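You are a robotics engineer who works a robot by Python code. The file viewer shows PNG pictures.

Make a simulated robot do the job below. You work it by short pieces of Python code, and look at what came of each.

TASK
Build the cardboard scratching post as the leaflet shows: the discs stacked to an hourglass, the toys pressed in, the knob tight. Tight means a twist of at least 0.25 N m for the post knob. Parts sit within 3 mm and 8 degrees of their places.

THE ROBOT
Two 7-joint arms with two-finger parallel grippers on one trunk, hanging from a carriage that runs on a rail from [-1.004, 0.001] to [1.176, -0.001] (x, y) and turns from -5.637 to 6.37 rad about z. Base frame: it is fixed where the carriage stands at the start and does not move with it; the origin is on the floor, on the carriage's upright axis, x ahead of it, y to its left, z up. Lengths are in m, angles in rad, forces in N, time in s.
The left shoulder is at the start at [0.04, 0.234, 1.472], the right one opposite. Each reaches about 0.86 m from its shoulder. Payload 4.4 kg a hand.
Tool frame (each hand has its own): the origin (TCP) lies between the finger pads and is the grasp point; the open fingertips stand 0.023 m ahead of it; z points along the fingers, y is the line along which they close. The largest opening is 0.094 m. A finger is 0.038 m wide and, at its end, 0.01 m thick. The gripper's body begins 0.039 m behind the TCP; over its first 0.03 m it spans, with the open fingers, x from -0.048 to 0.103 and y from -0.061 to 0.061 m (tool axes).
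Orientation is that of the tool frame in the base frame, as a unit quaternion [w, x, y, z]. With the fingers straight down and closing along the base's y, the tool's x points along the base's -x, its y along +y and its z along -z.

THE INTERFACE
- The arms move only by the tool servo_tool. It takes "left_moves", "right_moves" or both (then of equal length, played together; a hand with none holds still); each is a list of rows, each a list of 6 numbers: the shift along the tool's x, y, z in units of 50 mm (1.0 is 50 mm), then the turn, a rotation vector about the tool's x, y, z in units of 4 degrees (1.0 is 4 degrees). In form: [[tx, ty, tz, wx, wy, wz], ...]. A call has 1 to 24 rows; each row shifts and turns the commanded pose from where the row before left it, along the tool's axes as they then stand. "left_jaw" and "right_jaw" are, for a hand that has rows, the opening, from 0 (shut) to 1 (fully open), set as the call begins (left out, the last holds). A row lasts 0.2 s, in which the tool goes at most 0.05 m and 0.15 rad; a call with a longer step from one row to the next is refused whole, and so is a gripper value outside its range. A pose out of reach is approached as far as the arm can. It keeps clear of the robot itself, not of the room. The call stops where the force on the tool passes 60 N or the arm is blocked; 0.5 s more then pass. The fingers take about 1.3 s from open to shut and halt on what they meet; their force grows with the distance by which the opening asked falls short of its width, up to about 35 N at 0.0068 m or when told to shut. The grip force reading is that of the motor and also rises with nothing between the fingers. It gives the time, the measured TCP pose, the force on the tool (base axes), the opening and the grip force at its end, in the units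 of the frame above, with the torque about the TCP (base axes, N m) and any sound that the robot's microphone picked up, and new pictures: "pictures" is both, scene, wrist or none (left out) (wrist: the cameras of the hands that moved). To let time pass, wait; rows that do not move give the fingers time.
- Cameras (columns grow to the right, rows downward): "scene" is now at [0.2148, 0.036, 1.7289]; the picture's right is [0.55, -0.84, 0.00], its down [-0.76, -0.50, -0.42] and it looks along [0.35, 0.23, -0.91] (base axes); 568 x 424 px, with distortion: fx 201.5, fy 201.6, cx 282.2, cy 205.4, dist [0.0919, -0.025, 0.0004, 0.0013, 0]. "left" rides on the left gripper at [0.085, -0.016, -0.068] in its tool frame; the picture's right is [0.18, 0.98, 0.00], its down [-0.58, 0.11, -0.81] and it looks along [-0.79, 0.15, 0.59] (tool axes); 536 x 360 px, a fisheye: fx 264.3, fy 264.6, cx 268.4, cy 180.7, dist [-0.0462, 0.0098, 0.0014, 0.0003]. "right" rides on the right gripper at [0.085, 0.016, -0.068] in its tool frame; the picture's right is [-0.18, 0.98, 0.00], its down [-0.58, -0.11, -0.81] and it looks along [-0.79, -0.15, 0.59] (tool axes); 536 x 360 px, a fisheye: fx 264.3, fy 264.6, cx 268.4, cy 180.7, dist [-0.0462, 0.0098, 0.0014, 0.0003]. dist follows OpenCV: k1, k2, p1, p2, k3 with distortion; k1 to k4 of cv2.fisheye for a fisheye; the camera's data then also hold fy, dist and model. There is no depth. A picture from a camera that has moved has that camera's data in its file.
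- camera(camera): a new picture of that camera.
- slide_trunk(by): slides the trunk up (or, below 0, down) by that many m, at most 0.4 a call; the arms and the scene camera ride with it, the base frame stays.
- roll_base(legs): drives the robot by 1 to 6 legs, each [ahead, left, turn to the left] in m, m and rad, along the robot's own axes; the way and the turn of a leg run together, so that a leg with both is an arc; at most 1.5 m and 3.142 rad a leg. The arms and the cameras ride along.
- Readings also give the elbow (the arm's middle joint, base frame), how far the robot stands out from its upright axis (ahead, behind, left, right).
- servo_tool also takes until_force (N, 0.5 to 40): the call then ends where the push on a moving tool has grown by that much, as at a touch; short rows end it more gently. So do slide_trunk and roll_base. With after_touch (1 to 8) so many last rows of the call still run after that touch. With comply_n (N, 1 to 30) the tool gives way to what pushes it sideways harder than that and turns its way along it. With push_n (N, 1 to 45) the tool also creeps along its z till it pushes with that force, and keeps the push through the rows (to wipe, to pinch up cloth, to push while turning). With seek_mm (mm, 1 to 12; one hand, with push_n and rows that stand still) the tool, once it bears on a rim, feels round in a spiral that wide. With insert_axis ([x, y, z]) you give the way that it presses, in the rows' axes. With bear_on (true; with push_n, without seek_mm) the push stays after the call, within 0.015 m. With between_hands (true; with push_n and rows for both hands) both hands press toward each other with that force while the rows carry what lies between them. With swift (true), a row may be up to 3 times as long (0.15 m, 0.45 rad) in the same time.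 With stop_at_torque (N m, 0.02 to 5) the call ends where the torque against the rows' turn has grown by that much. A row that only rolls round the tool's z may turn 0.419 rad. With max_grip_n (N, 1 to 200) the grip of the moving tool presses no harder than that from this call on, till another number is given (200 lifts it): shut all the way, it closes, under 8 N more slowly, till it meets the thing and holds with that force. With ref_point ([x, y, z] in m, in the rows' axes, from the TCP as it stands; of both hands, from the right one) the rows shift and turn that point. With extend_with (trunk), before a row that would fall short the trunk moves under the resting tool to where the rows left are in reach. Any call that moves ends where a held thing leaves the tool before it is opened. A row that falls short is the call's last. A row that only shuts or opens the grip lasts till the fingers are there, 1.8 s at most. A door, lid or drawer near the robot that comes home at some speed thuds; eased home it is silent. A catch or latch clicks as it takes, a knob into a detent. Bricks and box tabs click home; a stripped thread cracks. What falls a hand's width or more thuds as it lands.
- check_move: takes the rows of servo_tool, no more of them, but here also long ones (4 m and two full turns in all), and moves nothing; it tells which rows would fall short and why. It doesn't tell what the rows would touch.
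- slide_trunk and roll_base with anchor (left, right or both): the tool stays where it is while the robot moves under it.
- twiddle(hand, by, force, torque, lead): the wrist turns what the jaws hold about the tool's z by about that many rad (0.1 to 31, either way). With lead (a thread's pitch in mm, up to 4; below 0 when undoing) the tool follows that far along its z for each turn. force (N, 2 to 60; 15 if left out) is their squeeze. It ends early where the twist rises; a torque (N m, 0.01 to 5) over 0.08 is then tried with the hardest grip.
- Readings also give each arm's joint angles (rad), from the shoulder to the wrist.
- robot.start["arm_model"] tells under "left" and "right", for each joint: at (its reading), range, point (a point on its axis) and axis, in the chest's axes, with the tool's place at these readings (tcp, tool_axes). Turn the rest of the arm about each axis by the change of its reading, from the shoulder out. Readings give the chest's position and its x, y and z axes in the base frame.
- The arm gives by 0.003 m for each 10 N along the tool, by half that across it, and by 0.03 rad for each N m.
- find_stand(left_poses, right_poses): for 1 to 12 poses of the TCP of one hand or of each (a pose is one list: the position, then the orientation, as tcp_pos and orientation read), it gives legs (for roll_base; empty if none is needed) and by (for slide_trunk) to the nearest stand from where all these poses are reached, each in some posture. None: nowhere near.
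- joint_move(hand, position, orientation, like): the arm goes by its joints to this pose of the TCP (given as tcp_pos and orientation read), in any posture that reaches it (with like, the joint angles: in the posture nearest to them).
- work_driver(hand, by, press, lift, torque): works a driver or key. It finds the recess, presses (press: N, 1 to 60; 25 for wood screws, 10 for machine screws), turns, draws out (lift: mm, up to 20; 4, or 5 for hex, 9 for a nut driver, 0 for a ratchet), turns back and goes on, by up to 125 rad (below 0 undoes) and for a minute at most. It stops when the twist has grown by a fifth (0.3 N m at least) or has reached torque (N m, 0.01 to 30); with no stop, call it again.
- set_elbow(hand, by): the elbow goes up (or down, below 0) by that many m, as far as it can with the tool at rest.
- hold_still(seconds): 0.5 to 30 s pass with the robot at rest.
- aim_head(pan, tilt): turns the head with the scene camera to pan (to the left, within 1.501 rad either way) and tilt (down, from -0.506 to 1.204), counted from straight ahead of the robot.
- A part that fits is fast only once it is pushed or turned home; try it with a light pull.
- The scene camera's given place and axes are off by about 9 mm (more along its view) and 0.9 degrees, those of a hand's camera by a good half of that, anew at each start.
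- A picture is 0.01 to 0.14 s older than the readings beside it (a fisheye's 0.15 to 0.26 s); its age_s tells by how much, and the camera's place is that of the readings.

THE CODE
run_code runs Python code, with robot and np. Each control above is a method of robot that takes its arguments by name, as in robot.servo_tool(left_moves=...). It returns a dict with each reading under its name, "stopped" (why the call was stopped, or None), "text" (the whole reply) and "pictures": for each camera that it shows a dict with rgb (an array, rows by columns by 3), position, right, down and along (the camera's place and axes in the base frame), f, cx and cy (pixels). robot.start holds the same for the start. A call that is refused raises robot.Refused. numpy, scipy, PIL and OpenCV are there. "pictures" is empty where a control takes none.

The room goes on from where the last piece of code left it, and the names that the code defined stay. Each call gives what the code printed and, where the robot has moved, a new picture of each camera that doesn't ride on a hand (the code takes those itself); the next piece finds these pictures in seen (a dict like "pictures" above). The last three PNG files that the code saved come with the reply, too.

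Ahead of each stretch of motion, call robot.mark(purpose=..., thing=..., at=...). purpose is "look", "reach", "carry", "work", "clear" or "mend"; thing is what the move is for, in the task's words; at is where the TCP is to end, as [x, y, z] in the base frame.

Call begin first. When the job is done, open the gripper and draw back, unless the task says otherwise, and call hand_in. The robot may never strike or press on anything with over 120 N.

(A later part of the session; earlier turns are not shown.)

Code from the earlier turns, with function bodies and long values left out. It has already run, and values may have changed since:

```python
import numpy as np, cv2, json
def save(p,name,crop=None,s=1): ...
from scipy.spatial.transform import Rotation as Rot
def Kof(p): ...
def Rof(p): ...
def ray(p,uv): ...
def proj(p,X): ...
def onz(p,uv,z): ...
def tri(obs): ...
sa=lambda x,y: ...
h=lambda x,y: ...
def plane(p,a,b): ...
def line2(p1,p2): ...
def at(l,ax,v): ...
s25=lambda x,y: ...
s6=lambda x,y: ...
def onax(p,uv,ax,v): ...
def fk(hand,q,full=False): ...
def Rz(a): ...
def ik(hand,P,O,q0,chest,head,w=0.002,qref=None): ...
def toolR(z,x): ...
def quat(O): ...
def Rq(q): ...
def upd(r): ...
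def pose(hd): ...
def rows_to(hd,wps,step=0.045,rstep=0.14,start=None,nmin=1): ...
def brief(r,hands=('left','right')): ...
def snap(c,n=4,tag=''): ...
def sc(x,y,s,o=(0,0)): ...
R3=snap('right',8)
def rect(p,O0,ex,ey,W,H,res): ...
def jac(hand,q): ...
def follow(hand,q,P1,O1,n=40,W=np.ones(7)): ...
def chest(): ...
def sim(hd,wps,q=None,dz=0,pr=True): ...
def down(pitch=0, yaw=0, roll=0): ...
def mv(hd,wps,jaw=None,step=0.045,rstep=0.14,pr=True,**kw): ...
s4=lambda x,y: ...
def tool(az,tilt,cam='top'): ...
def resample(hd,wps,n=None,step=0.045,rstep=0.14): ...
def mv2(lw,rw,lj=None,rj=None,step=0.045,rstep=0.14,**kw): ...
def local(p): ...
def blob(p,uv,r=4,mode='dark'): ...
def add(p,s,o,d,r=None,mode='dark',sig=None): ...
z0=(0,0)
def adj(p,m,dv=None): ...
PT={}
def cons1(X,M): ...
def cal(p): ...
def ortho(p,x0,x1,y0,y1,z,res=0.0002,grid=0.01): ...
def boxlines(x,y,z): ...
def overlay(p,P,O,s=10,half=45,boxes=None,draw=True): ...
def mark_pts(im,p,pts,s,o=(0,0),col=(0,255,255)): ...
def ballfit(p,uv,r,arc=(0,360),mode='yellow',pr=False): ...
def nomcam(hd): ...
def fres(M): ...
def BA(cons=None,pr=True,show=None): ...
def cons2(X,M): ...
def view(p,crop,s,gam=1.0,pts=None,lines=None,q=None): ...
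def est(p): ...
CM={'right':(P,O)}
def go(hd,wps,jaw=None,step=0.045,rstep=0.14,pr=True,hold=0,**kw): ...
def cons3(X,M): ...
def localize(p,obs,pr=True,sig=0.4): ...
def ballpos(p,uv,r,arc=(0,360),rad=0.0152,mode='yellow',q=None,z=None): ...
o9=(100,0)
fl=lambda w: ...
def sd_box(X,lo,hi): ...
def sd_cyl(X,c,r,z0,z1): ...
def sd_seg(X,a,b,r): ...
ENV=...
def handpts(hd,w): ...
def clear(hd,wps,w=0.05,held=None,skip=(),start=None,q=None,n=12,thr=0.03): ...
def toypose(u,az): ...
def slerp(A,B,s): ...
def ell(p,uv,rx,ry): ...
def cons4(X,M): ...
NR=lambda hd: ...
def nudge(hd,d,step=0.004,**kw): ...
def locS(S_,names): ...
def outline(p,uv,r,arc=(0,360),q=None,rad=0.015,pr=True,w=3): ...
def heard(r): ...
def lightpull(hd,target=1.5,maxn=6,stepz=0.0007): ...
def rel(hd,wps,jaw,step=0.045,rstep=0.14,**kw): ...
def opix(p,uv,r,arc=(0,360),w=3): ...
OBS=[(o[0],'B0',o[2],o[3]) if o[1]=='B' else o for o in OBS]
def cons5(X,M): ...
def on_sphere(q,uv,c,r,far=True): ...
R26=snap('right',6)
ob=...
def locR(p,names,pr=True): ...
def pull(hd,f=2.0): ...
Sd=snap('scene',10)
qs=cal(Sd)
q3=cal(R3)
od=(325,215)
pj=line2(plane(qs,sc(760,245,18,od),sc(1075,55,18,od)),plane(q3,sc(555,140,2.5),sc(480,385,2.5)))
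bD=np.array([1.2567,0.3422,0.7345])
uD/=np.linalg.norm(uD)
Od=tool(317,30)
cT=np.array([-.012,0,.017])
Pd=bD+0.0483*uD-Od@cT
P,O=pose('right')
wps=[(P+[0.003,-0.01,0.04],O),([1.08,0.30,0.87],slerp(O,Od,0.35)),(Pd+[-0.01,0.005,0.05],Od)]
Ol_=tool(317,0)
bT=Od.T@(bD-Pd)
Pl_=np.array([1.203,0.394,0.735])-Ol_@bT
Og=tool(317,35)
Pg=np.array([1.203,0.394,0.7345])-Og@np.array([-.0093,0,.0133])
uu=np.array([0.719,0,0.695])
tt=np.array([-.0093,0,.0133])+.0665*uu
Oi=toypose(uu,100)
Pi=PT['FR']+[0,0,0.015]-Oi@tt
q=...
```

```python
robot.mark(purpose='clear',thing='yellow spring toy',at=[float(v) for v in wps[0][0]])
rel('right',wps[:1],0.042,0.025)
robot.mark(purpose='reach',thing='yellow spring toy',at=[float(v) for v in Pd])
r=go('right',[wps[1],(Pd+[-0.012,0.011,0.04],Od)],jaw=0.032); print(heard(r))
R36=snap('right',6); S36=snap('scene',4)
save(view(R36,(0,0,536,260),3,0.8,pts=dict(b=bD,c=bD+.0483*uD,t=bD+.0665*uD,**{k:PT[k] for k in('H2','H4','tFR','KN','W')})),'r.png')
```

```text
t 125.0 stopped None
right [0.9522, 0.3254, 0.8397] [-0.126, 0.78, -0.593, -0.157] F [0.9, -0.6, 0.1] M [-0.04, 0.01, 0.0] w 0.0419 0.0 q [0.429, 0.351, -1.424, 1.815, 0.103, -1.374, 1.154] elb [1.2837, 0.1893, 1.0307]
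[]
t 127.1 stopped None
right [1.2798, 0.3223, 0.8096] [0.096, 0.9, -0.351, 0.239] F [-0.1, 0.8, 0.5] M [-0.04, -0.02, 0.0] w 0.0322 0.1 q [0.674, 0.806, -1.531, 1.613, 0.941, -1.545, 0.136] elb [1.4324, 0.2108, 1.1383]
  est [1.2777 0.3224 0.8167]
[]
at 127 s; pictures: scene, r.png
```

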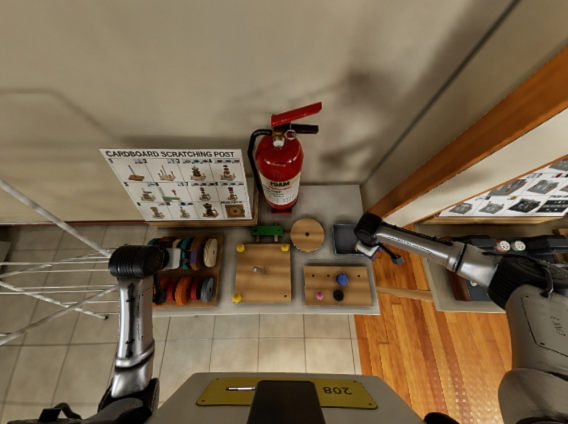

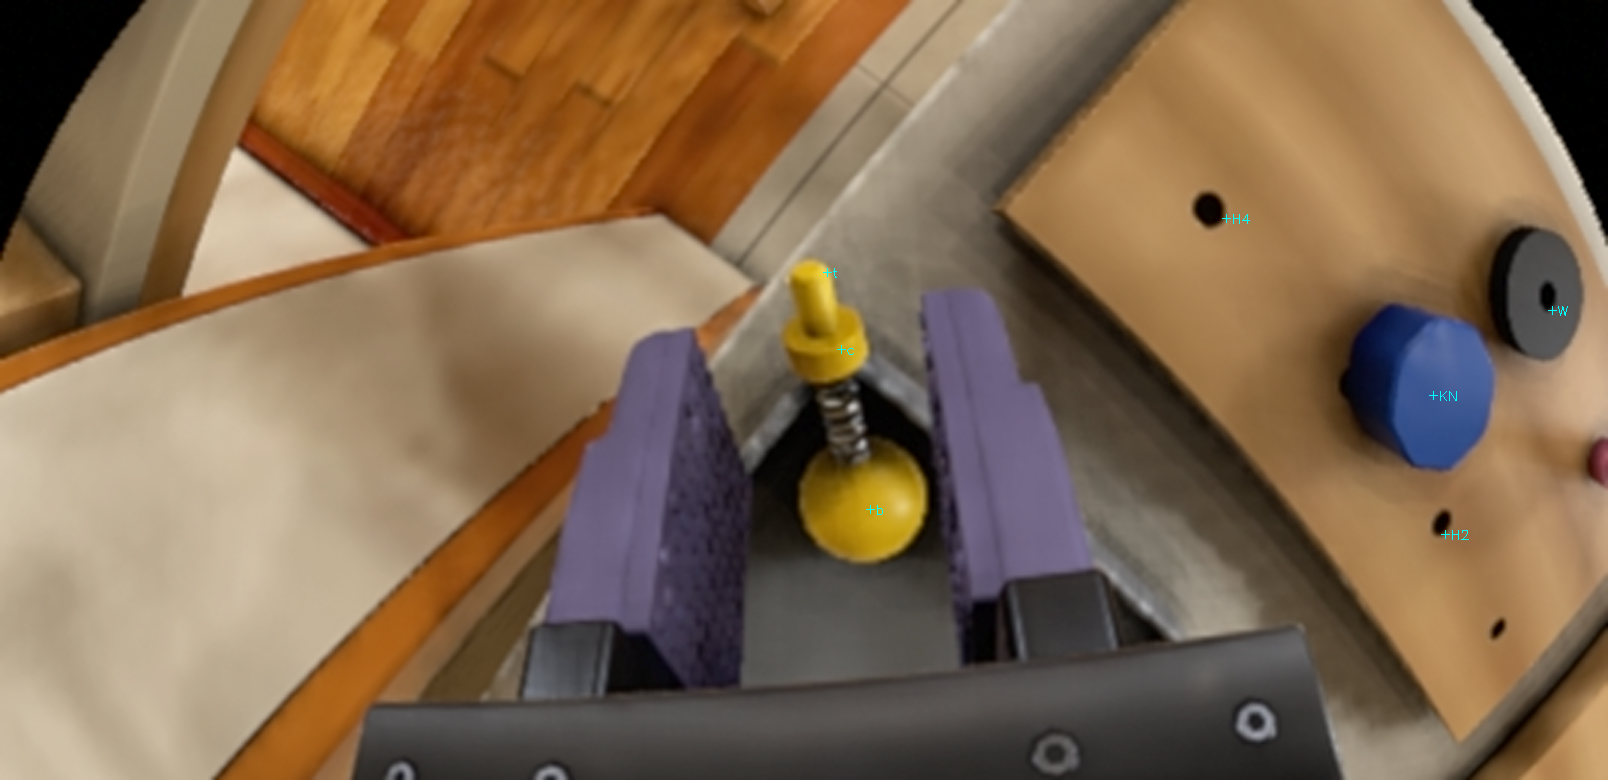

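```python
add(R36,3,z0,dict(H4=(1209,209)),7.5); OBS+=[(R36,'H2',ell(R36,sc(1441,522,3),4.5,6),0.3),(R36,'H1',ell(R36,sc(1497,628,3),4,5),0.4)]
add(R36,3,z0,dict(W=(1547,296),bBL=(1460,741)))
OBS+=[(R26,n,ob_,0.35) for n,ob_ in ob.items()] if False else []
for n,uv in dict(H1=blob(R26,sc(600,584,3),7.5),H2=blob(R26,sc(385,586,3),7),H4=ell(R26,sc(140,585,3),4,6),PK=opix(R26,sc(427,243,3),23,(60,330)),FR=blob(R26,sc(1131,201,3),9)).items(): OBS.append((R26,n,uv,0.3))
add(R26,3,z0,dict(W=(257,323),bFL=(733,83),pFR=(1014,100)))
OBS+=[(R36,'D',opix(R36,sc(863,499,3),21,(-60,230)),0.3)]
DVS=np.array([.0012]*3+[.006]*3)
BA(cons5,show=['FL','FR','BL','BR','D','H1','H2','H4','W','PK','RH'])
P,O=est(R36); print(P,Rot.from_matrix(O@Od.T).as_rotvec())
q=cal(R36); bD=onz(q,OBS[-1][2],0.7345); print(bD,outline(R36,sc(863,499,3),21,(-60,230),rad=.0153))
tp=on_sphere(q,sc(810,272,3),bD,0.0665,False); tp2=on_sphere(q,sc(810,272,3),bD,0.0665,True); print(tp,(tp-bD)/.0665,(tp2-bD)/.0665)
print(tri([(q,sc(810,272,3)),(cal(R3),sc(168,130,10,(190,0))),(cal(Sd),sc(885,760,18,od))]), tri([(q,sc(825,345,3)),(cal(R3),sc(270,152,10,(190,0))),(cal(Sd),sc(803,722,18,od))]))
```

```text
outline [141.4345  80.3806] 23.28837688700863 0.14066781790817387
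outline [287.1267 165.6103] 21.45731057785092 0.18608632797492852
cost 76.37440641716702 514
scene [-0.0012  0.0018  0.0001 -0.0197 -0.012   0.001 ] +- [0.004  0.0047 0.0024 0.0062 0.0051 0.0042]
left [ 0.0014 -0.0014  0.0055  0.001  -0.0035  0.0059] +- [0.0007 0.0007 0.0011 0.0044 0.0038 0.0036]
right [-0.0038  0.0008 -0.0004 -0.0012  0.0035  0.0016] +- [0.0005 0.0005 0.0008 0.003  0.0026 0.0026]
BL [0.7715 0.338  0.7407] [0.8 0.9 0.9]
BR [0.9484 0.3375 0.7405] [0.6 0.7 0.9]
D [1.2575 0.343  0.7306] [1.1 1.5 4. ]
FL [0.7711 0.1612 0.7407] [0.8 0.8 0.9]
FR [0.948  0.1608 0.7406] [0.6 0.7 0.9]
H1 [1.0604 0.2337 0.7371] [0.6 0.6 1. ]
H2 [1.1208 0.2337 0.737 ] [0.6 0.6 1. ]
H4 [1.2417 0.2332 0.7369] [0.8 0.8 1. ]
PK [1.0751 0.1635 0.7726] [0.6 0.7 1. ]
RH [1.0459 0.4004 0.7419] [0.6 0.8 1.1]
W [1.1504 0.1635 0.7464] [0.8 0.8 1.1]
[(6, 'pBL', array([-0.5,  1.6])), (6, 'e2', array([-1.4, -0.9])), (12, 'bBL', array([-1.3, -0.2]))]
{5: array([-0.4,  0.1, -0.2, -1.6,  1.8, -0.9]), 6: array([ 0.2, -0.4,  0.4, -2.7, -2.5, -1.1]), 8: array([-0.1, -0.1,  0.2, -1.2,  1. ,  0.9]), 9: array([ 0.6,  0.6, -0.3, -1. , -4.5, 15.8]), 10: array([-0.8,  0.1,  0.4,  1.9,  1.9, -1.9]), 12: array([ 0.1, -0.3,  0.3, -1. ,  0.5, -0.4]), 13: array([ 0.3, -0.2, -0. , -1.9,  0.8, -0.4]), 14: array([ 0.1,  0.1, -0. , -2. ,  1. ,  0.9]), 15: array([-0.9,  0.2,  2.8, -0.2,  5.6, -0.4]), 16: array([-0.3,  0.5, -1.3,  3.4,  0.7, -0.9]), 25: array([ 0.6,  0.7, -0.4,  0.1, -1.3, -0.2]), 27: array([ 1.8,  0.2, -1.9,  4.5, -1.3, -5.2]), 28: array([-0.1, -0.1, -0.2, -1.8,  1.7, -0.8]), 38: array([ 0.4, -2.5,  0.2, -3.7,  0.7, 12.4]), 48: array([ -0.5,   0.8,  -0.2,  -2.2,   3.4, -17.6]), 63: array([-1. , -0.2,  0.6,  0.4,  3.9, -9.6])}
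[1.2784 0.3226 0.81  ] [-0.0022  0.01   -0.0057]
outline [287.1267 165.6103] 21.45731057785092 0.18608632797492852
[1.2585 0.3418 0.7345] [1.2589 0.3412 0.7364]
[1.301  0.303  0.7678] [ 0.6399 -0.5827  0.501 ] [ 0.6481 -0.4576 -0.6087]
(array([1.3006, 0.3026, 0.7658]), [array([ 1.3, -0.4]), array([-1.2,  0.4]), array([-0.4, -0.2])]) (array([1.289, 0.313, 0.756]), [array([ 2.3, -0.9]), array([-1.1,  0. ]), array([-0.3, -0.5])])
at 127 s; pictures: none, as the robot has not moved
```

```python
bD=np.array([1.2583,0.342,0.734]); cD=np.array([1.2897,0.3137,0.7575]); Pd=cD-Od@np.array([-.0115,0,.0165]); CM['right']=(P,O)
r=go('right',[(Pd+[0,0,0.014],Od,0.008),(Pd,Od,0.003)],until_force=4)
R37=snap('right',4)
save(view(R37,(100,0,440,235),4,0.8,q=NR('right'),pts=dict(c=np.array([-.0115,0,.0165]))),'r.png')
```

```text
t 129.4 stopped None
right [1.2907, 0.3132, 0.7802] [0.094, 0.899, -0.353, 0.242] F [0.1, 0.5, -0.1] M [-0.01, 0.02, -0.02] w 0.0322 0.0 q [0.634, 0.784, -1.541, 1.527, 0.908, -1.48, 0.113] elb [1.4244, 0.2044, 1.1225]
  est [1.291  0.3125 0.7775]
at 129 s; pictures: scene, r.png
```

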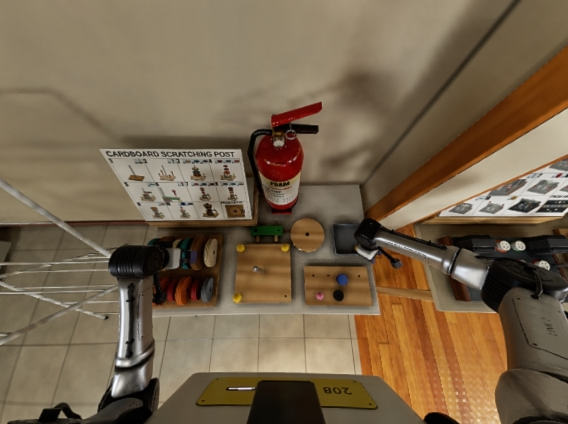

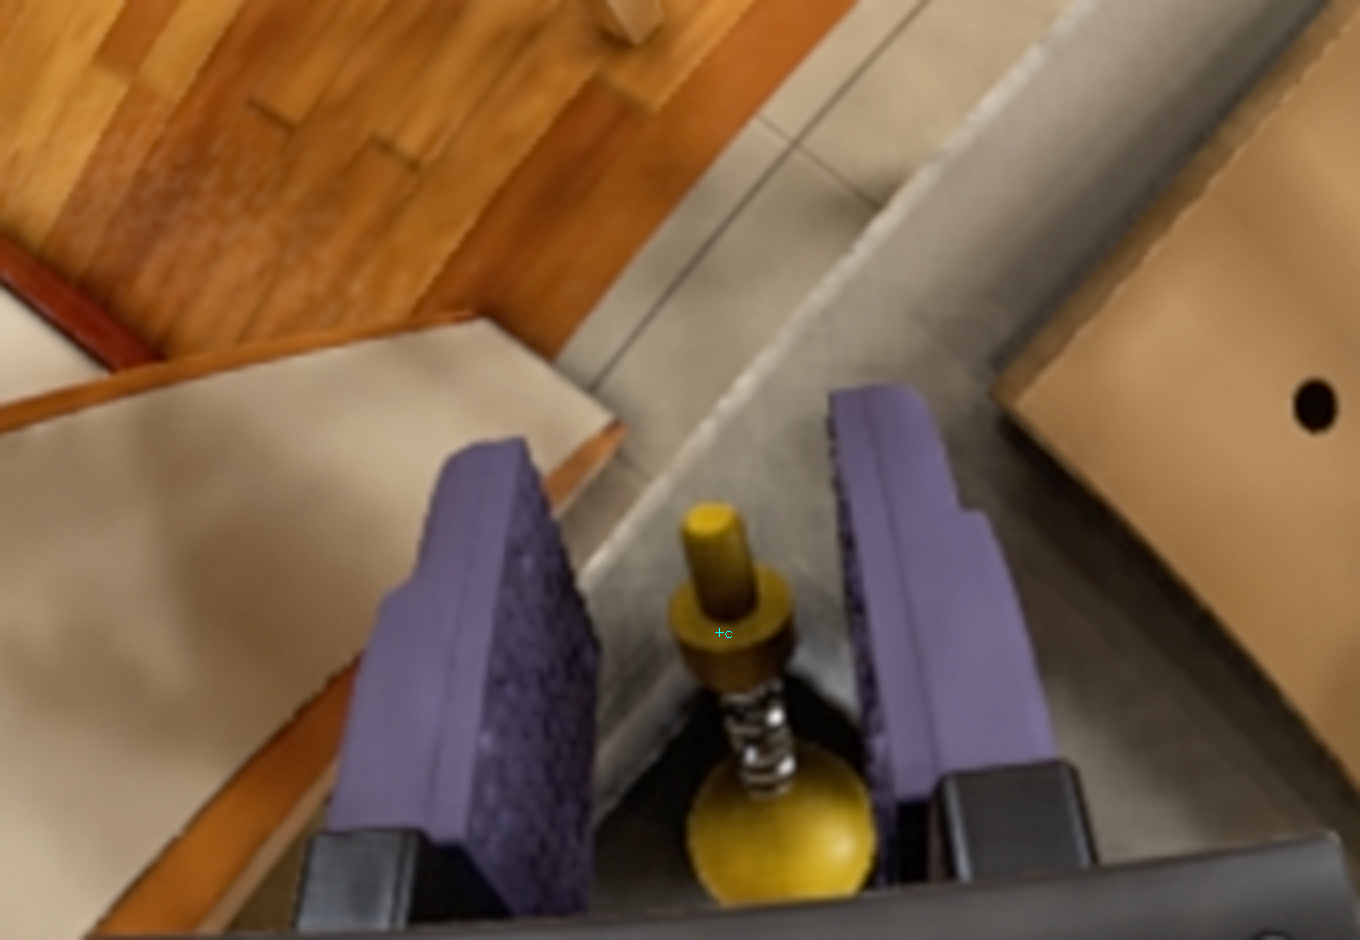

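```python
P,O=CM['right']
r=go('right',[(P+O@np.array([0,0.0013,0])+[0,0,-0.0025],O,0.0015)],until_force=4)
r=go('right',[],jaw=0.0,hold=1)
R38=snap('right',4); save(view(R38,(100,0,440,235),4,0.8,q=NR('right'),pts=dict(c=np.array([-.0115,0,.0165]))),'r.png')
```

```text
t 130.2 stopped None
right [1.2889, 0.3133, 0.7782] [0.094, 0.899, -0.353, 0.242] F [0.2, -0.8, -0.7] M [0.02, 0.02, 0.0] w 0.0322 0.0 q [0.63, 0.778, -1.543, 1.524, 0.904, -1.477, 0.115] elb [1.4272, 0.2031, 1.1207]
  est [1.2901 0.3116 0.775 ]
t 130.9 stopped None
right [1.2889, 0.3132, 0.7782] [0.093, 0.9, -0.349, 0.243] F [-0.9, 0.3, -0.3] M [0.01, 0.0, -0.03] w 0.0147 35.1 q [0.632, 0.778, -1.545, 1.525, 0.901, -1.477, 0.112] elb [1.4272, 0.2031, 1.1207]
  est [1.2901 0.3116 0.775 ]
at 131 s; pictures: scene, r.png
```

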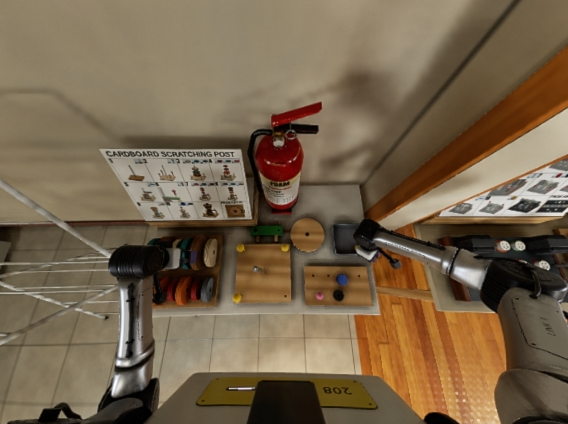

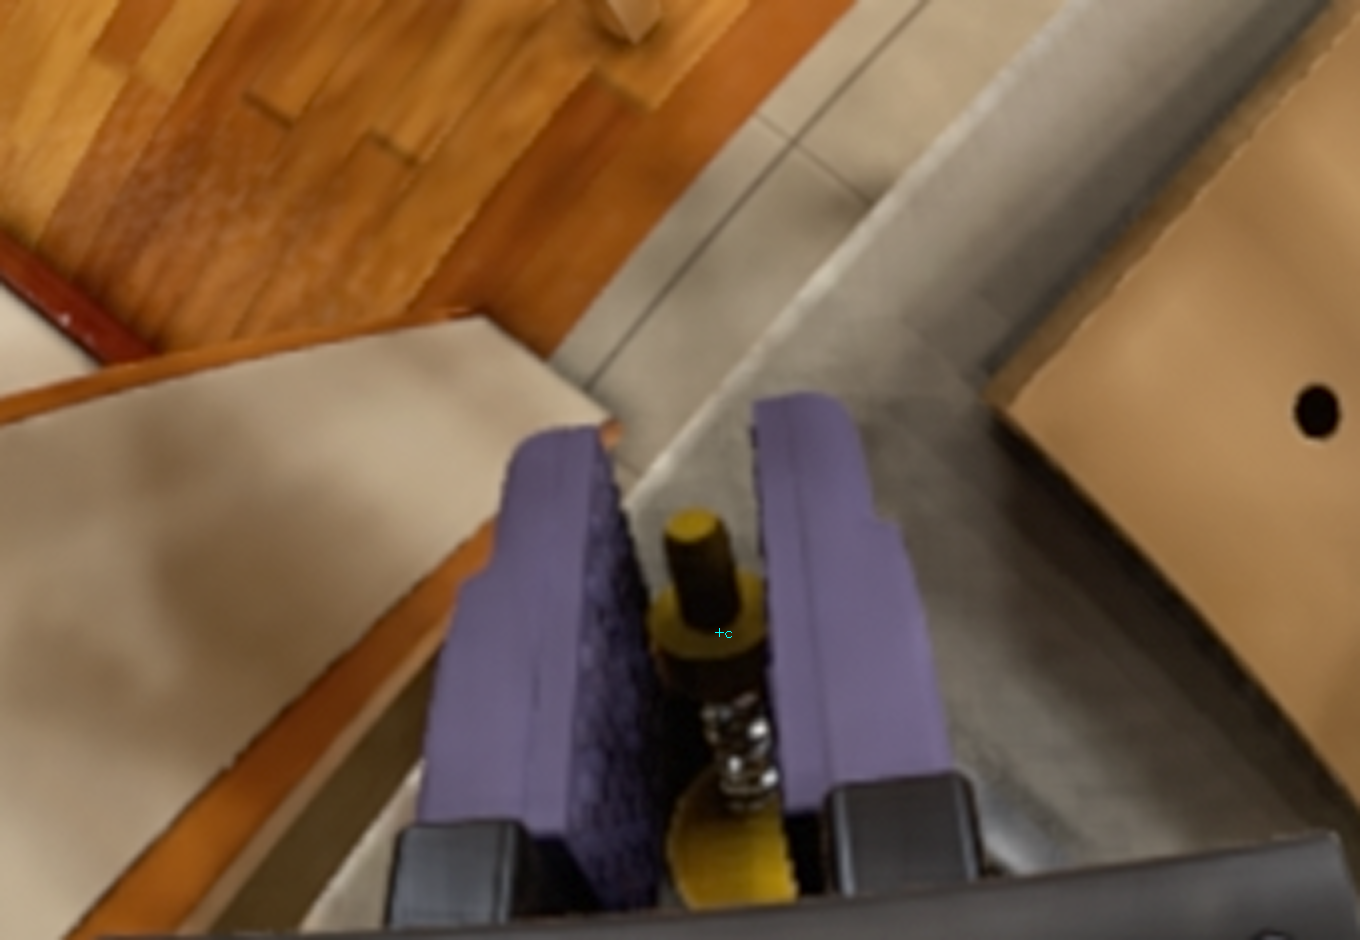

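```python
P,O=locR(R38,['H4']); print(P); bT=O.T@(bD-P); print(bT); CM['right']=(P,O)
Ol_=tool(317,-1); bl_=np.array([1.203,0.392,0.734]); Pl_=bl_-Ol_@bT; print(Pl_)
robot.mark(purpose='carry',thing='yellow spring toy (laid flat in the tray to take it by the ball)',at=[float(v) for v in Pl_])
r=go('right',[(P+[-0.004,0.004,0.016],O,0.016),(Pl_+[0,0,0.012],Ol_)],step=0.025,rstep=0.11)
r=go('right',[(Pl_+[0,0,0.003],Ol_,0.003),(Pl_-[0,0,0.004],Ol_,0.001)],until_force=2.5)
R39=snap('right',4); save(view(R39,(100,0,440,235),4,0.8),'r.png')
```

```text
dv [ 1.2 -1.6 -0.1 -2.5 -2.   1.8] res [ 0.  -0.1]
[1.2908 0.3117 0.7763]
[-0.0597 -0.0005  0.0142]
[1.2464 0.3508 0.7471]
t 132.8 stopped None
right [1.2507, 0.3531, 0.7712] [-0.004, 0.929, -0.369, 0.0] F [4.1, -6.8, 32.8] M [-0.55, -0.45, 0.05] w 0.0147 35.0 q [0.543, 0.85, -1.422, 1.607, 0.796, -0.998, 0.117] elb [1.4474, 0.1762, 1.127]
  est [1.2464 0.3508 0.7591]
t 133.7 stopped stopped in row 2 (right hand): the force on the tool changed by as much as was asked; the commanded pose now lies on the row's line, as far along as the tool got
right [1.248, 0.3552, 0.7729] [-0.004, 0.929, -0.371, -0.002] F [-0.1, -0.4, 5.5] M [-0.12, -0.02, 0.02] w 0.0146 34.6 q [0.545, 0.852, -1.419, 1.613, 0.796, -1.004, 0.117] elb [1.4451, 0.1768, 1.1264]
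  est [1.2437 0.3529 0.7608]
at 134 s; pictures: scene, r.png
```

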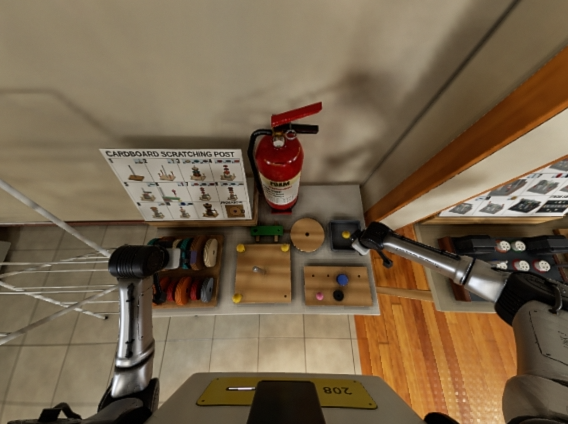

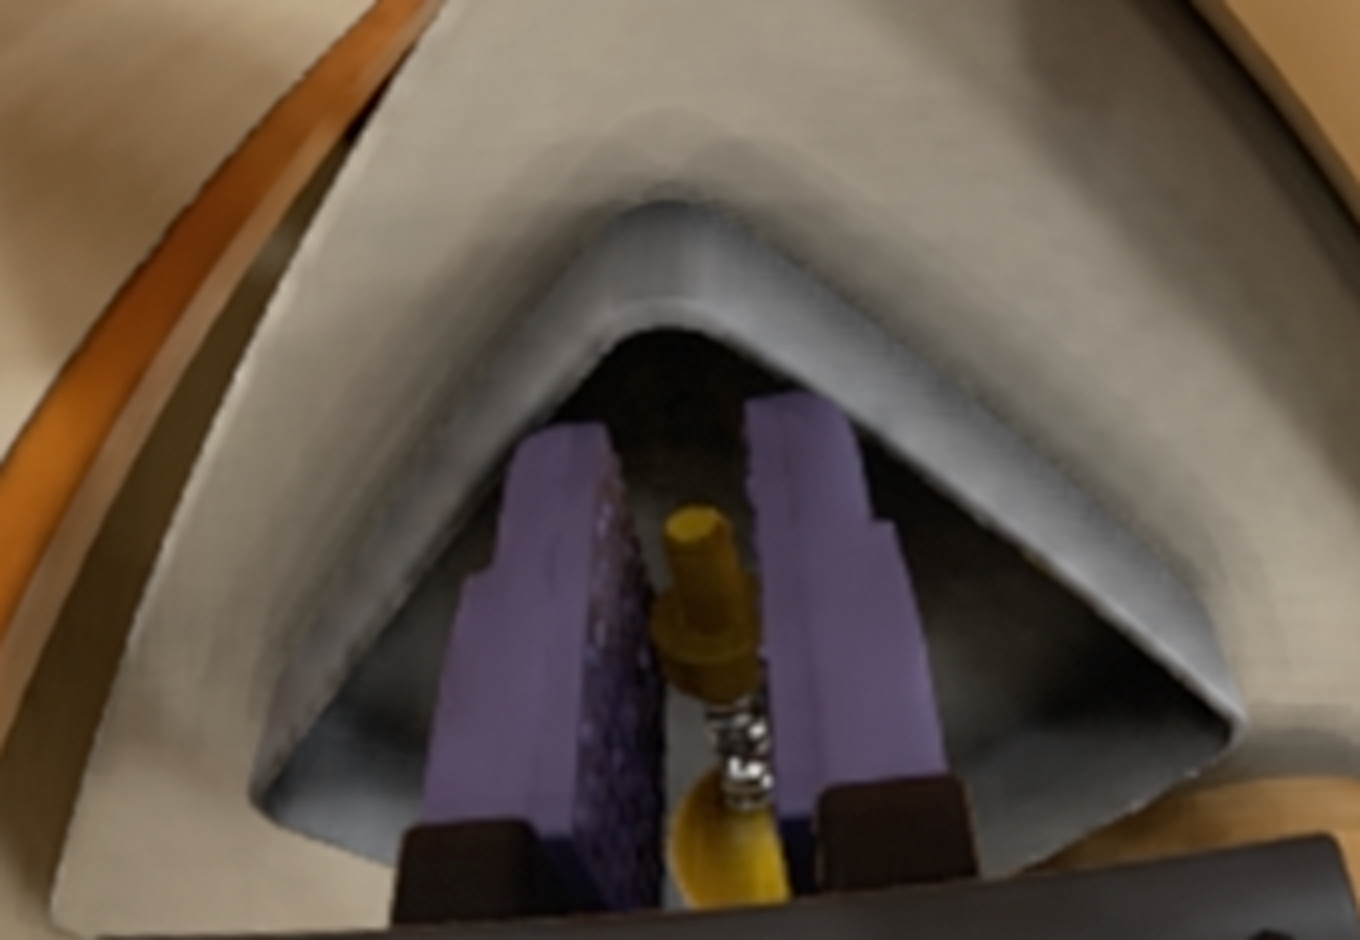

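```python
S39=snap('scene',8); locS(S39,['FR','H1','H2','RH','G2'])
save(np.hstack([view(Sd,(320,210,385,270),11,0.7),view(S39,(320,210,385,270),11,0.7)]),'a.png')
q=cal(R39); P,O=est(R39); print(P)
print(onz(q,[sc(*u,4,o9) for u in[(540,410),(330,720),(265,800),(670,328),(820,395),(1100,615),(1235,725)]],0.748))
save(view(R39,(0,0,536,260),3,0.7,pts={k:PT[k] for k in('H4','H2','RH','tBR')}),'r.png')
```

```text
dv [-0.  -0.  -0.4 -1.3  0.3 -0. ] res [-0.1  0.  -0.2 -0.1  0.1 -0.1 -0.   0.1  0.1  0.1]
[1.2472 0.355  0.7725]
[[1.2718 0.3523 0.748 ]
 [1.2692 0.4221 0.748 ]
 [1.2706 0.4534 0.748 ]
 [1.2666 0.3353 0.748 ]
 [1.2485 0.3325 0.748 ]
 [1.193  0.3349 0.748 ]
 [1.1493 0.3352 0.748 ]]
at 134 s; pictures: a.png, r.png
```

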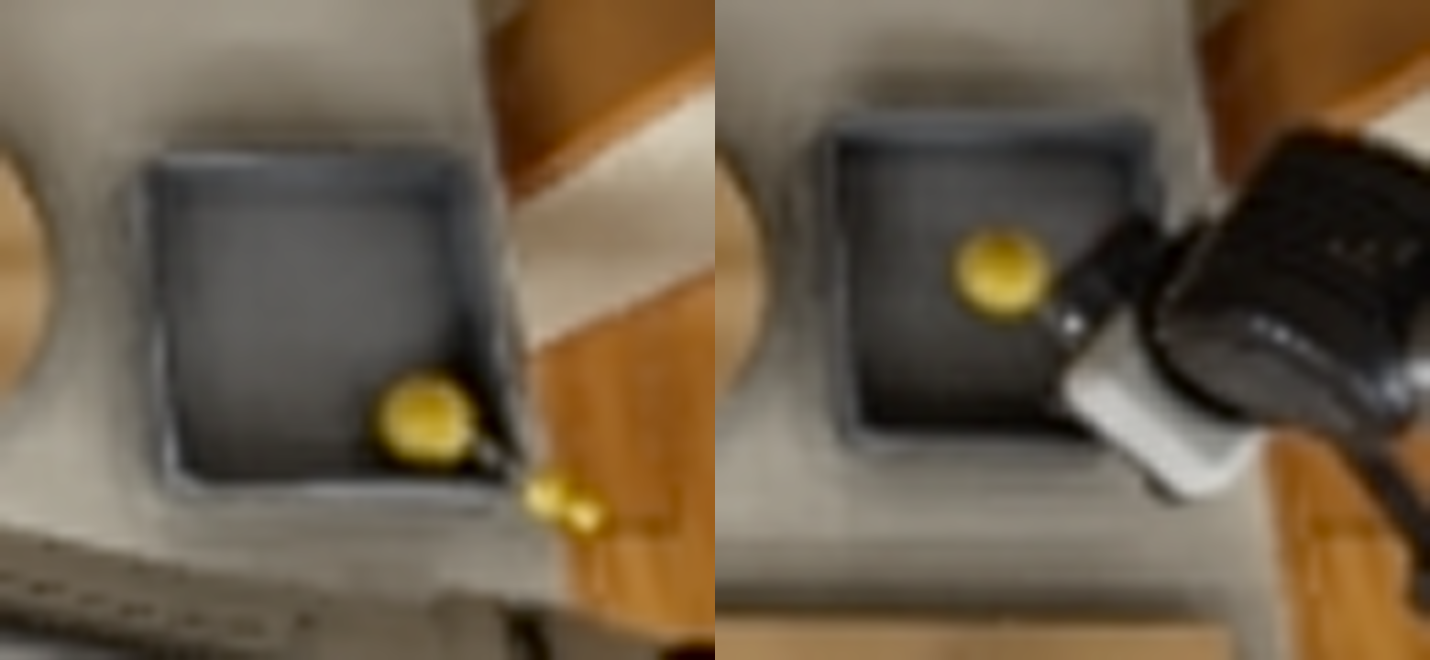

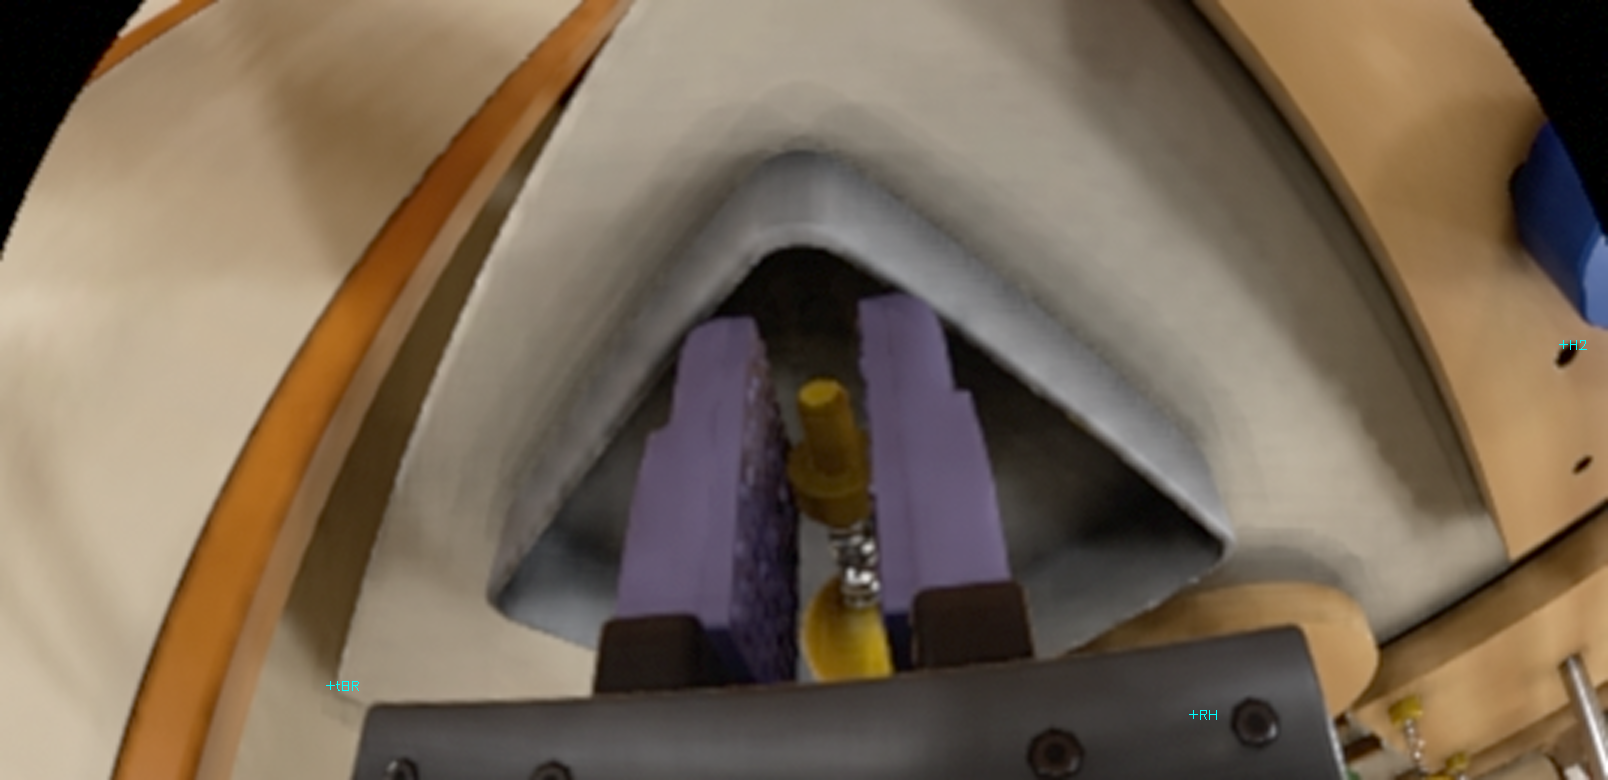

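```python
CM['right']=(P,O); Pl_=np.array([1.192,0.410,0.734])-Ol_@bT
robot.mark(purpose='mend',thing='yellow spring toy (laid flat in the tray to take it by the ball)',at=[float(v) for v in Pl_])
r=go('right',[(P+[0,0,0.007],O,0.004),([Pl_[0],Pl_[1],P[2]+0.007],Ol_,0.01)])
r=go('right',[(Pl_+[0,0,0.005],Ol_,0.004),(Pl_-[0,0,0.005],Ol_,0.001)],until_force=3)
R40=snap('right',4); S40=snap('scene',4); save(view(R40,(100,0,440,235),4,0.8),'r.png'); print(est(R40)[0])
```

```text
t 134.9 stopped None
right [1.2358, 0.3668, 0.7784] [-0.002, 0.93, -0.368, -0.008] F [0.0, -0.5, -0.1] M [-0.01, -0.03, -0.01] w 0.0146 35.3 q [0.564, 0.827, -1.41, 1.602, 0.817, -1.019, 0.101] elb [1.4393, 0.1848, 1.1276]
  est [1.2354 0.3688 0.7795]
t 138.0 stopped stopped in row 13 (right hand): the force on the tool changed by as much as was asked; the commanded pose now lies on the row's line, as far along as the tool got
right [1.2371, 0.3672, 0.7476] [-0.002, 0.93, -0.368, -0.008] F [0.2, -0.3, 0.9] M [0.0, 0.0, -0.03] w 0.0146 35.2 q [0.538, 0.777, -1.414, 1.494, 0.812, -0.96, 0.066] elb [1.4257, 0.1846, 1.1088]
  est [1.2367 0.3692 0.7487]
[1.2353 0.3667 0.7472]
at 138 s; pictures: scene, r.png
```

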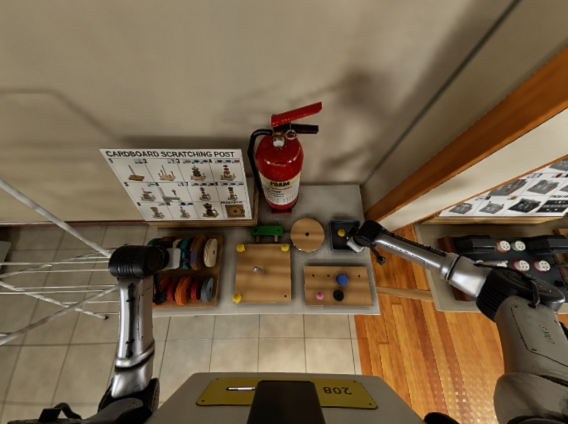

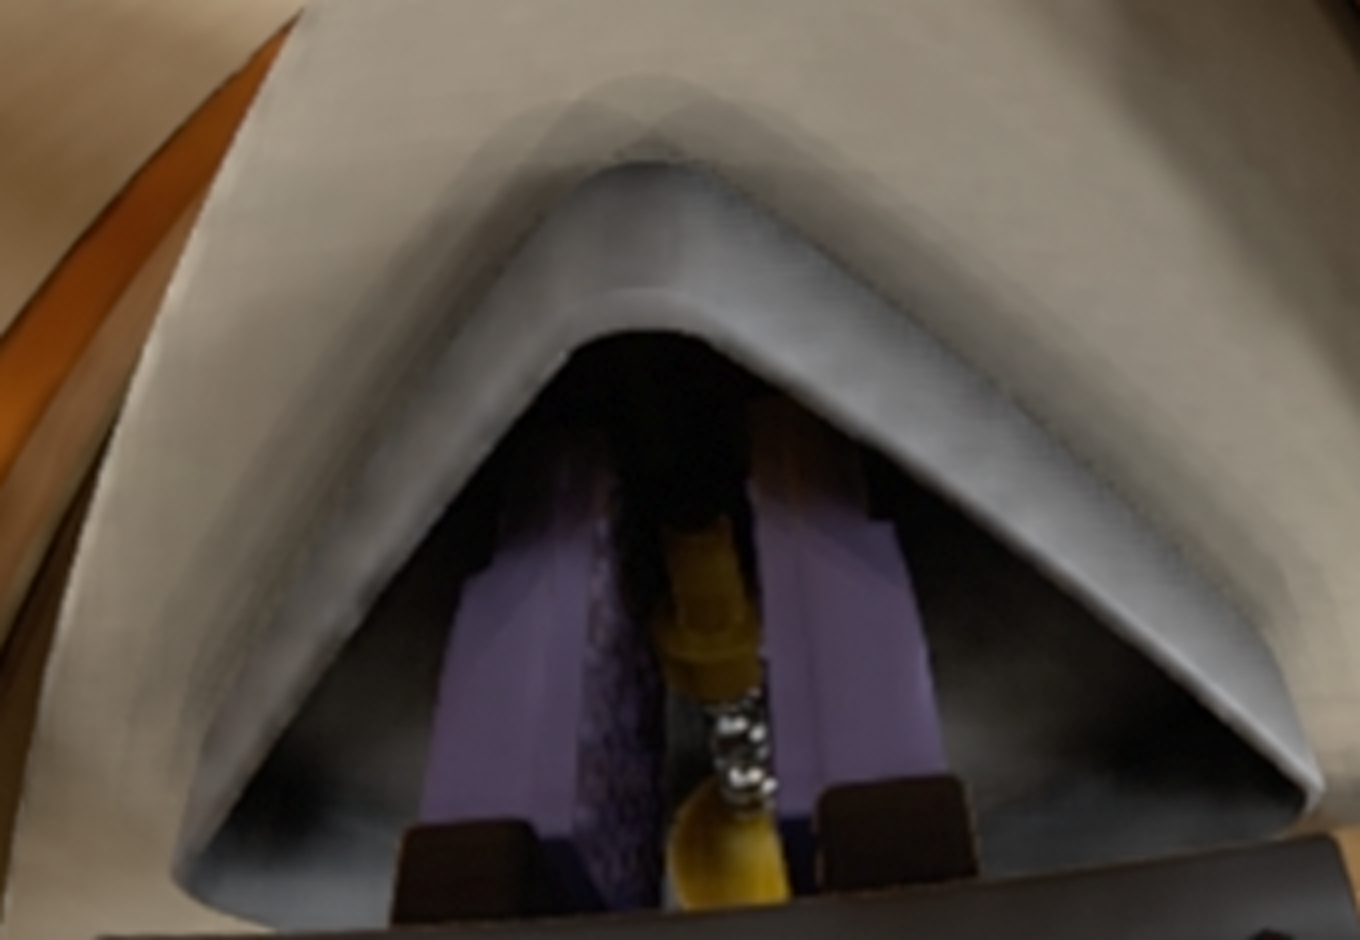

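```python
P,O=est(R40); CM['right']=(P,O)
bl_=P+O@bT; print(bl_); Og=tool(317,35); bG=np.array([-.0088,0,.0128]); Pg=np.array([bl_[0],bl_[1],0.734])-Og@bG
robot.mark(purpose='clear',thing='yellow spring toy',at=[float(v) for v in P+[0,0,0.04]])
rel('right',[(P+[0,0,0.04],O)],0.020,0.015)
robot.mark(purpose='reach',thing='yellow spring toy',at=[float(v) for v in Pg])
clear('right',[(Pg+[0,0,0.04],Og)],0.04)
r=go('right',[(Pg+[0,0,0.04],Og)],jaw=0.038,rstep=0.12)
R41=snap('right',6); save(view(R41,(0,0,536,260),3,0.7,pts={k:PT[k] for k in('H4','H2','H1','RH','W','PK')}),'r.png')
```

```text
[1.1919 0.408  0.734 ]
t 139.7 stopped None
right [1.2386, 0.367, 0.7874] [-0.002, 0.93, -0.368, -0.008] F [-0.8, 0.2, -0.2] M [0.0, 0.02, -0.05] w 0.0205 0.0 q [0.564, 0.843, -1.395, 1.634, 0.819, -1.04, 0.103] elb [1.4413, 0.1838, 1.1276]
[]
0 q [ 0.75  0.44 -1.51  1.19  0.98 -1.66  0.05] margin 0.35 dq 0.06 {'tray': '0.014 finger @1.00'}
t 141.3 stopped None
right [1.1936, 0.4092, 0.7903] [0.111, 0.887, -0.349, 0.282] F [0.3, -0.3, 0.3] M [0.02, 0.0, -0.01] w 0.0382 0.0 q [0.75, 0.443, -1.497, 1.178, 0.97, -1.665, 0.037] elb [1.317, 0.2757, 1.1021]
  est [1.1919 0.4081 0.7895]
at 141 s; pictures: scene, r.png
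```

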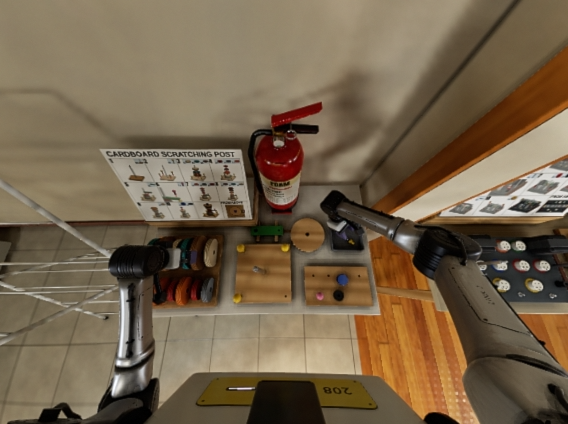

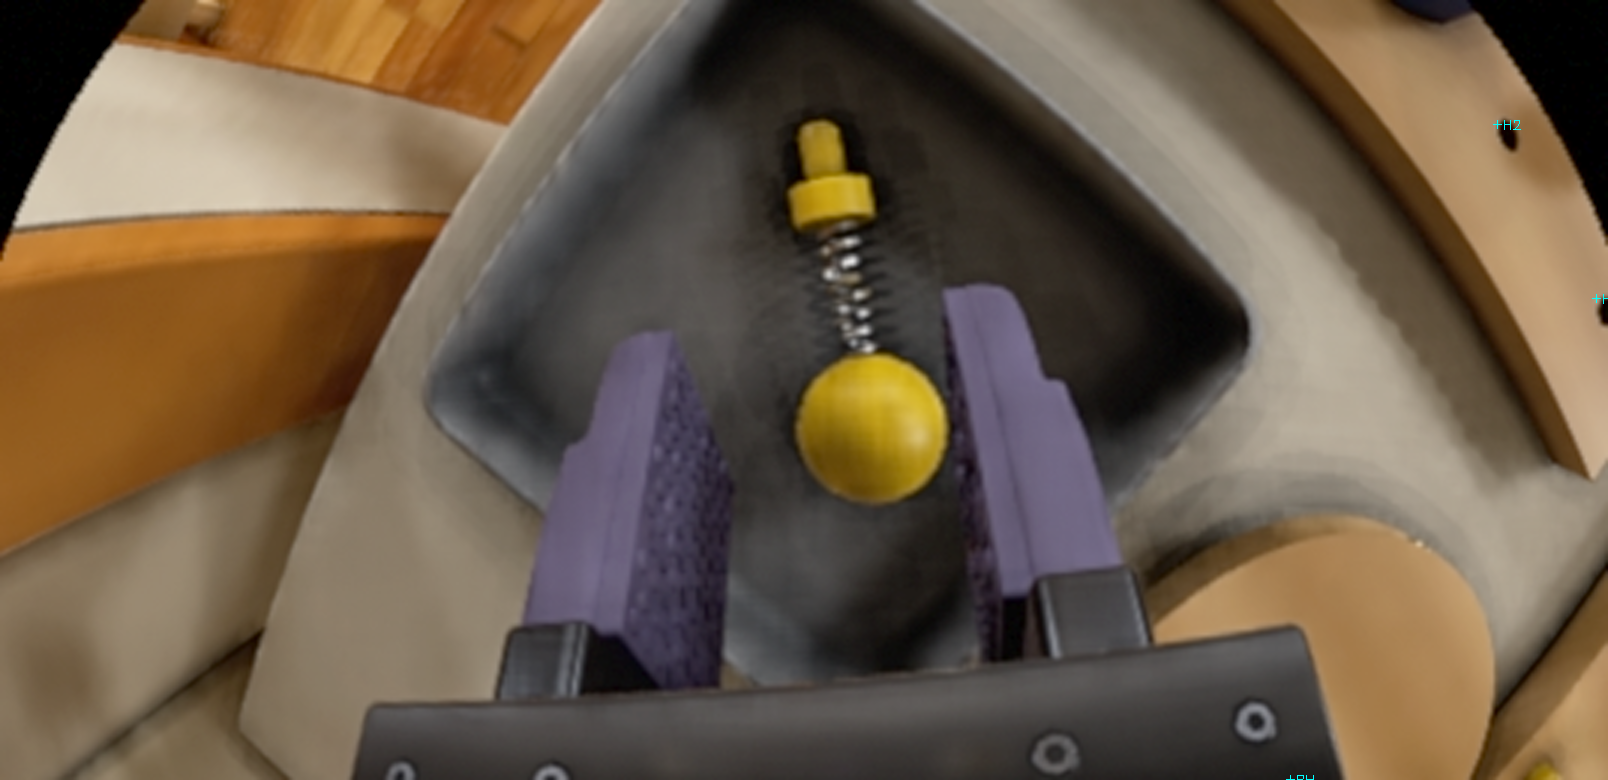

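```python
localize(R41,dict(H2=ell(R41,sc(1509,137,3),5,7),bBL=sc(1594,479,3),tBR=sc(240,724,3)),sig=0.7)
P,O=est(R41); q=cal(R41); b=outline(R41,sc(872,428,3),25,rad=0.0153); b2=onz(q,proj(q,b),0.734); print(P,b,b2)
print('walls',onz(q,[sc(*u,3) for u in[(432,398),(540,505),(1115,500),(1248,335),(600,110),(1000,60)]],0.748))
Pg=b2-Og@bG; CM['right']=(P,O)
r=go('right',[(Pg+[0,0,0.025],Og,0.008),(Pg,Og,0.004)],until_force=4)
if not r['stopped']: r=go('right',[],jaw=0.0,hold=1)
R42=snap('right',6); save(view(R42,(100,0,440,235),4,0.8),'r.png')
```

```text
dv [ 2.3 -0.2 -0.5  2.6 -6.1  2.1] res [-0.3 -0.3 -0.1 -0.1 -0.3  0. ]
outline [290.2589 142.4946] 24.8729379923324 0.15744391028738294
[1.1954 0.4096 0.7897] [1.1928 0.4058 0.7354] [1.1926 0.406  0.734 ]
walls [[1.2721 0.4568 0.748 ]
 [1.2376 0.4599 0.748 ]
 [1.1483 0.3829 0.748 ]
 [1.1497 0.339  0.748 ]
 [1.2753 0.3863 0.748 ]
 [1.2206 0.3323 0.748 ]]
t 143.9 stopped stopped in row 9 (right hand): the force on the tool changed by as much as was asked; the commanded pose now lies on the row's line, as far along as the tool got
right [1.1917, 0.4055, 0.7538] [0.11, 0.888, -0.349, 0.28] F [-0.2, 0.1, 0.4] M [-0.01, 0.0, 0.01] w 0.0382 0.1 q [0.712, 0.377, -1.503, 1.03, 0.942, -1.585, -0.01] elb [1.2923, 0.272, 1.0814]
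  est [1.1935 0.4059 0.7532]
at 144 s; pictures: scene, r.png
```

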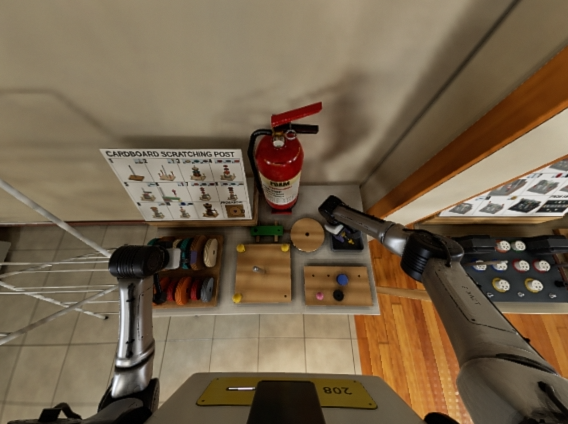

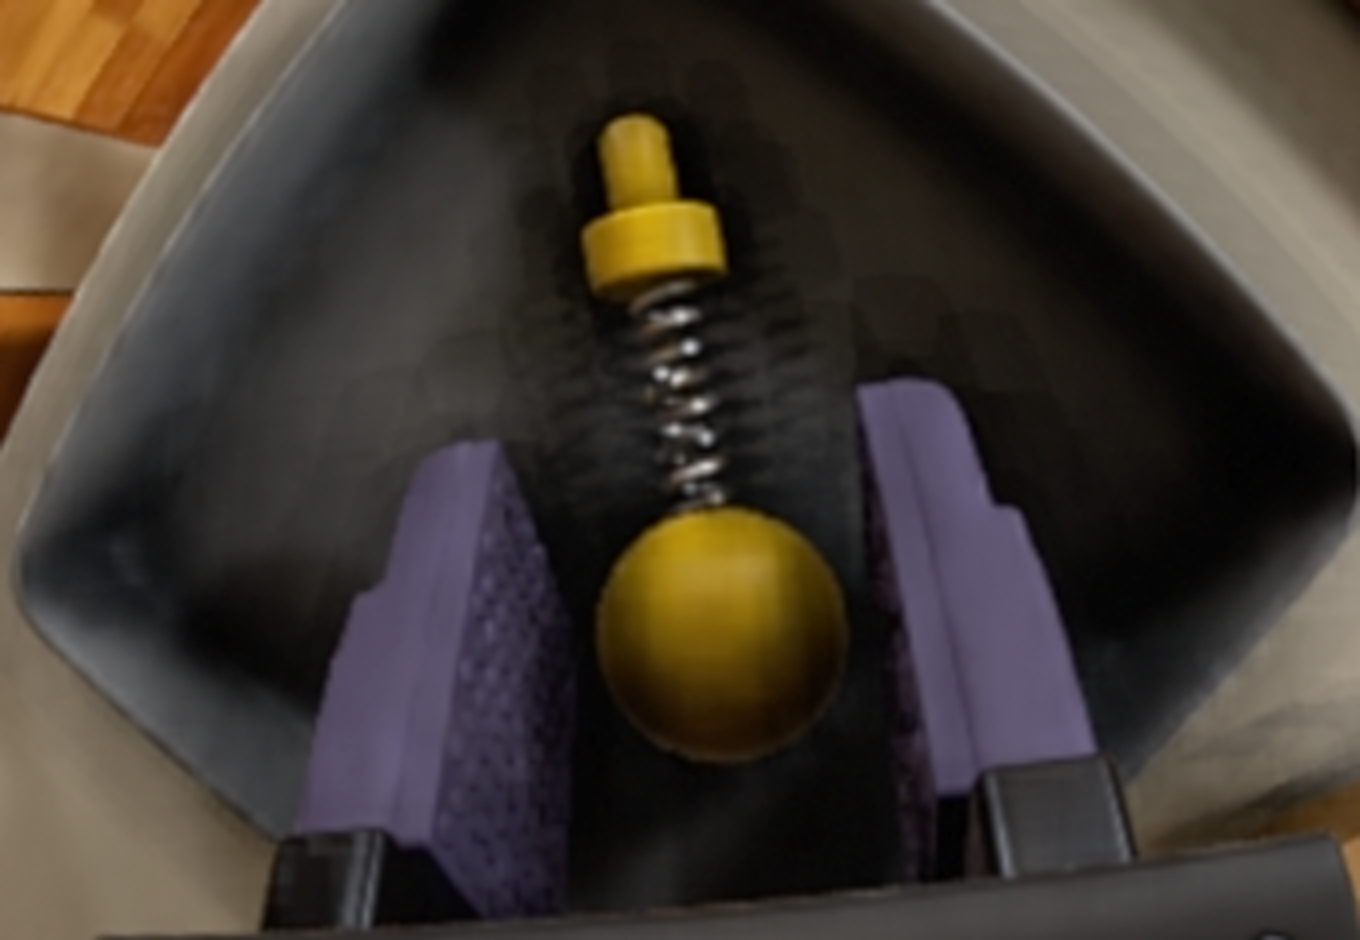

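```python
n_=NR('right'); b=outline(R42,sc(722,634,4,o9),31.3,q=n_,rad=0.0153); print(b)
if b[0]>-0.0145 and b[2]<0.0185:
    r=go('right',[],jaw=0.0,hold=1)
    R43=snap('right',6); save(view(R43,(100,0,440,235),4,0.8),'r.png'); save(view(R43,(235,15,295,90),12,0.8),'r1.png')
```

```text
outline [280.0382 158.2275] 32.069393247292055 0.22346679696076893
[-0.0091  0.0006  0.014 ]
t 144.7 stopped None
right [1.1919, 0.4055, 0.7539] [0.112, 0.889, -0.348, 0.277] F [0.4, 0.1, 0.2] M [0.0, -0.03, 0.02] w 0.0282 35.0 q [0.712, 0.38, -1.501, 1.035, 0.944, -1.58, -0.014] elb [1.296, 0.2705, 1.0877]
  est [1.1935 0.4059 0.7532]
at 145 s; pictures: scene, r.png, r1.png
```

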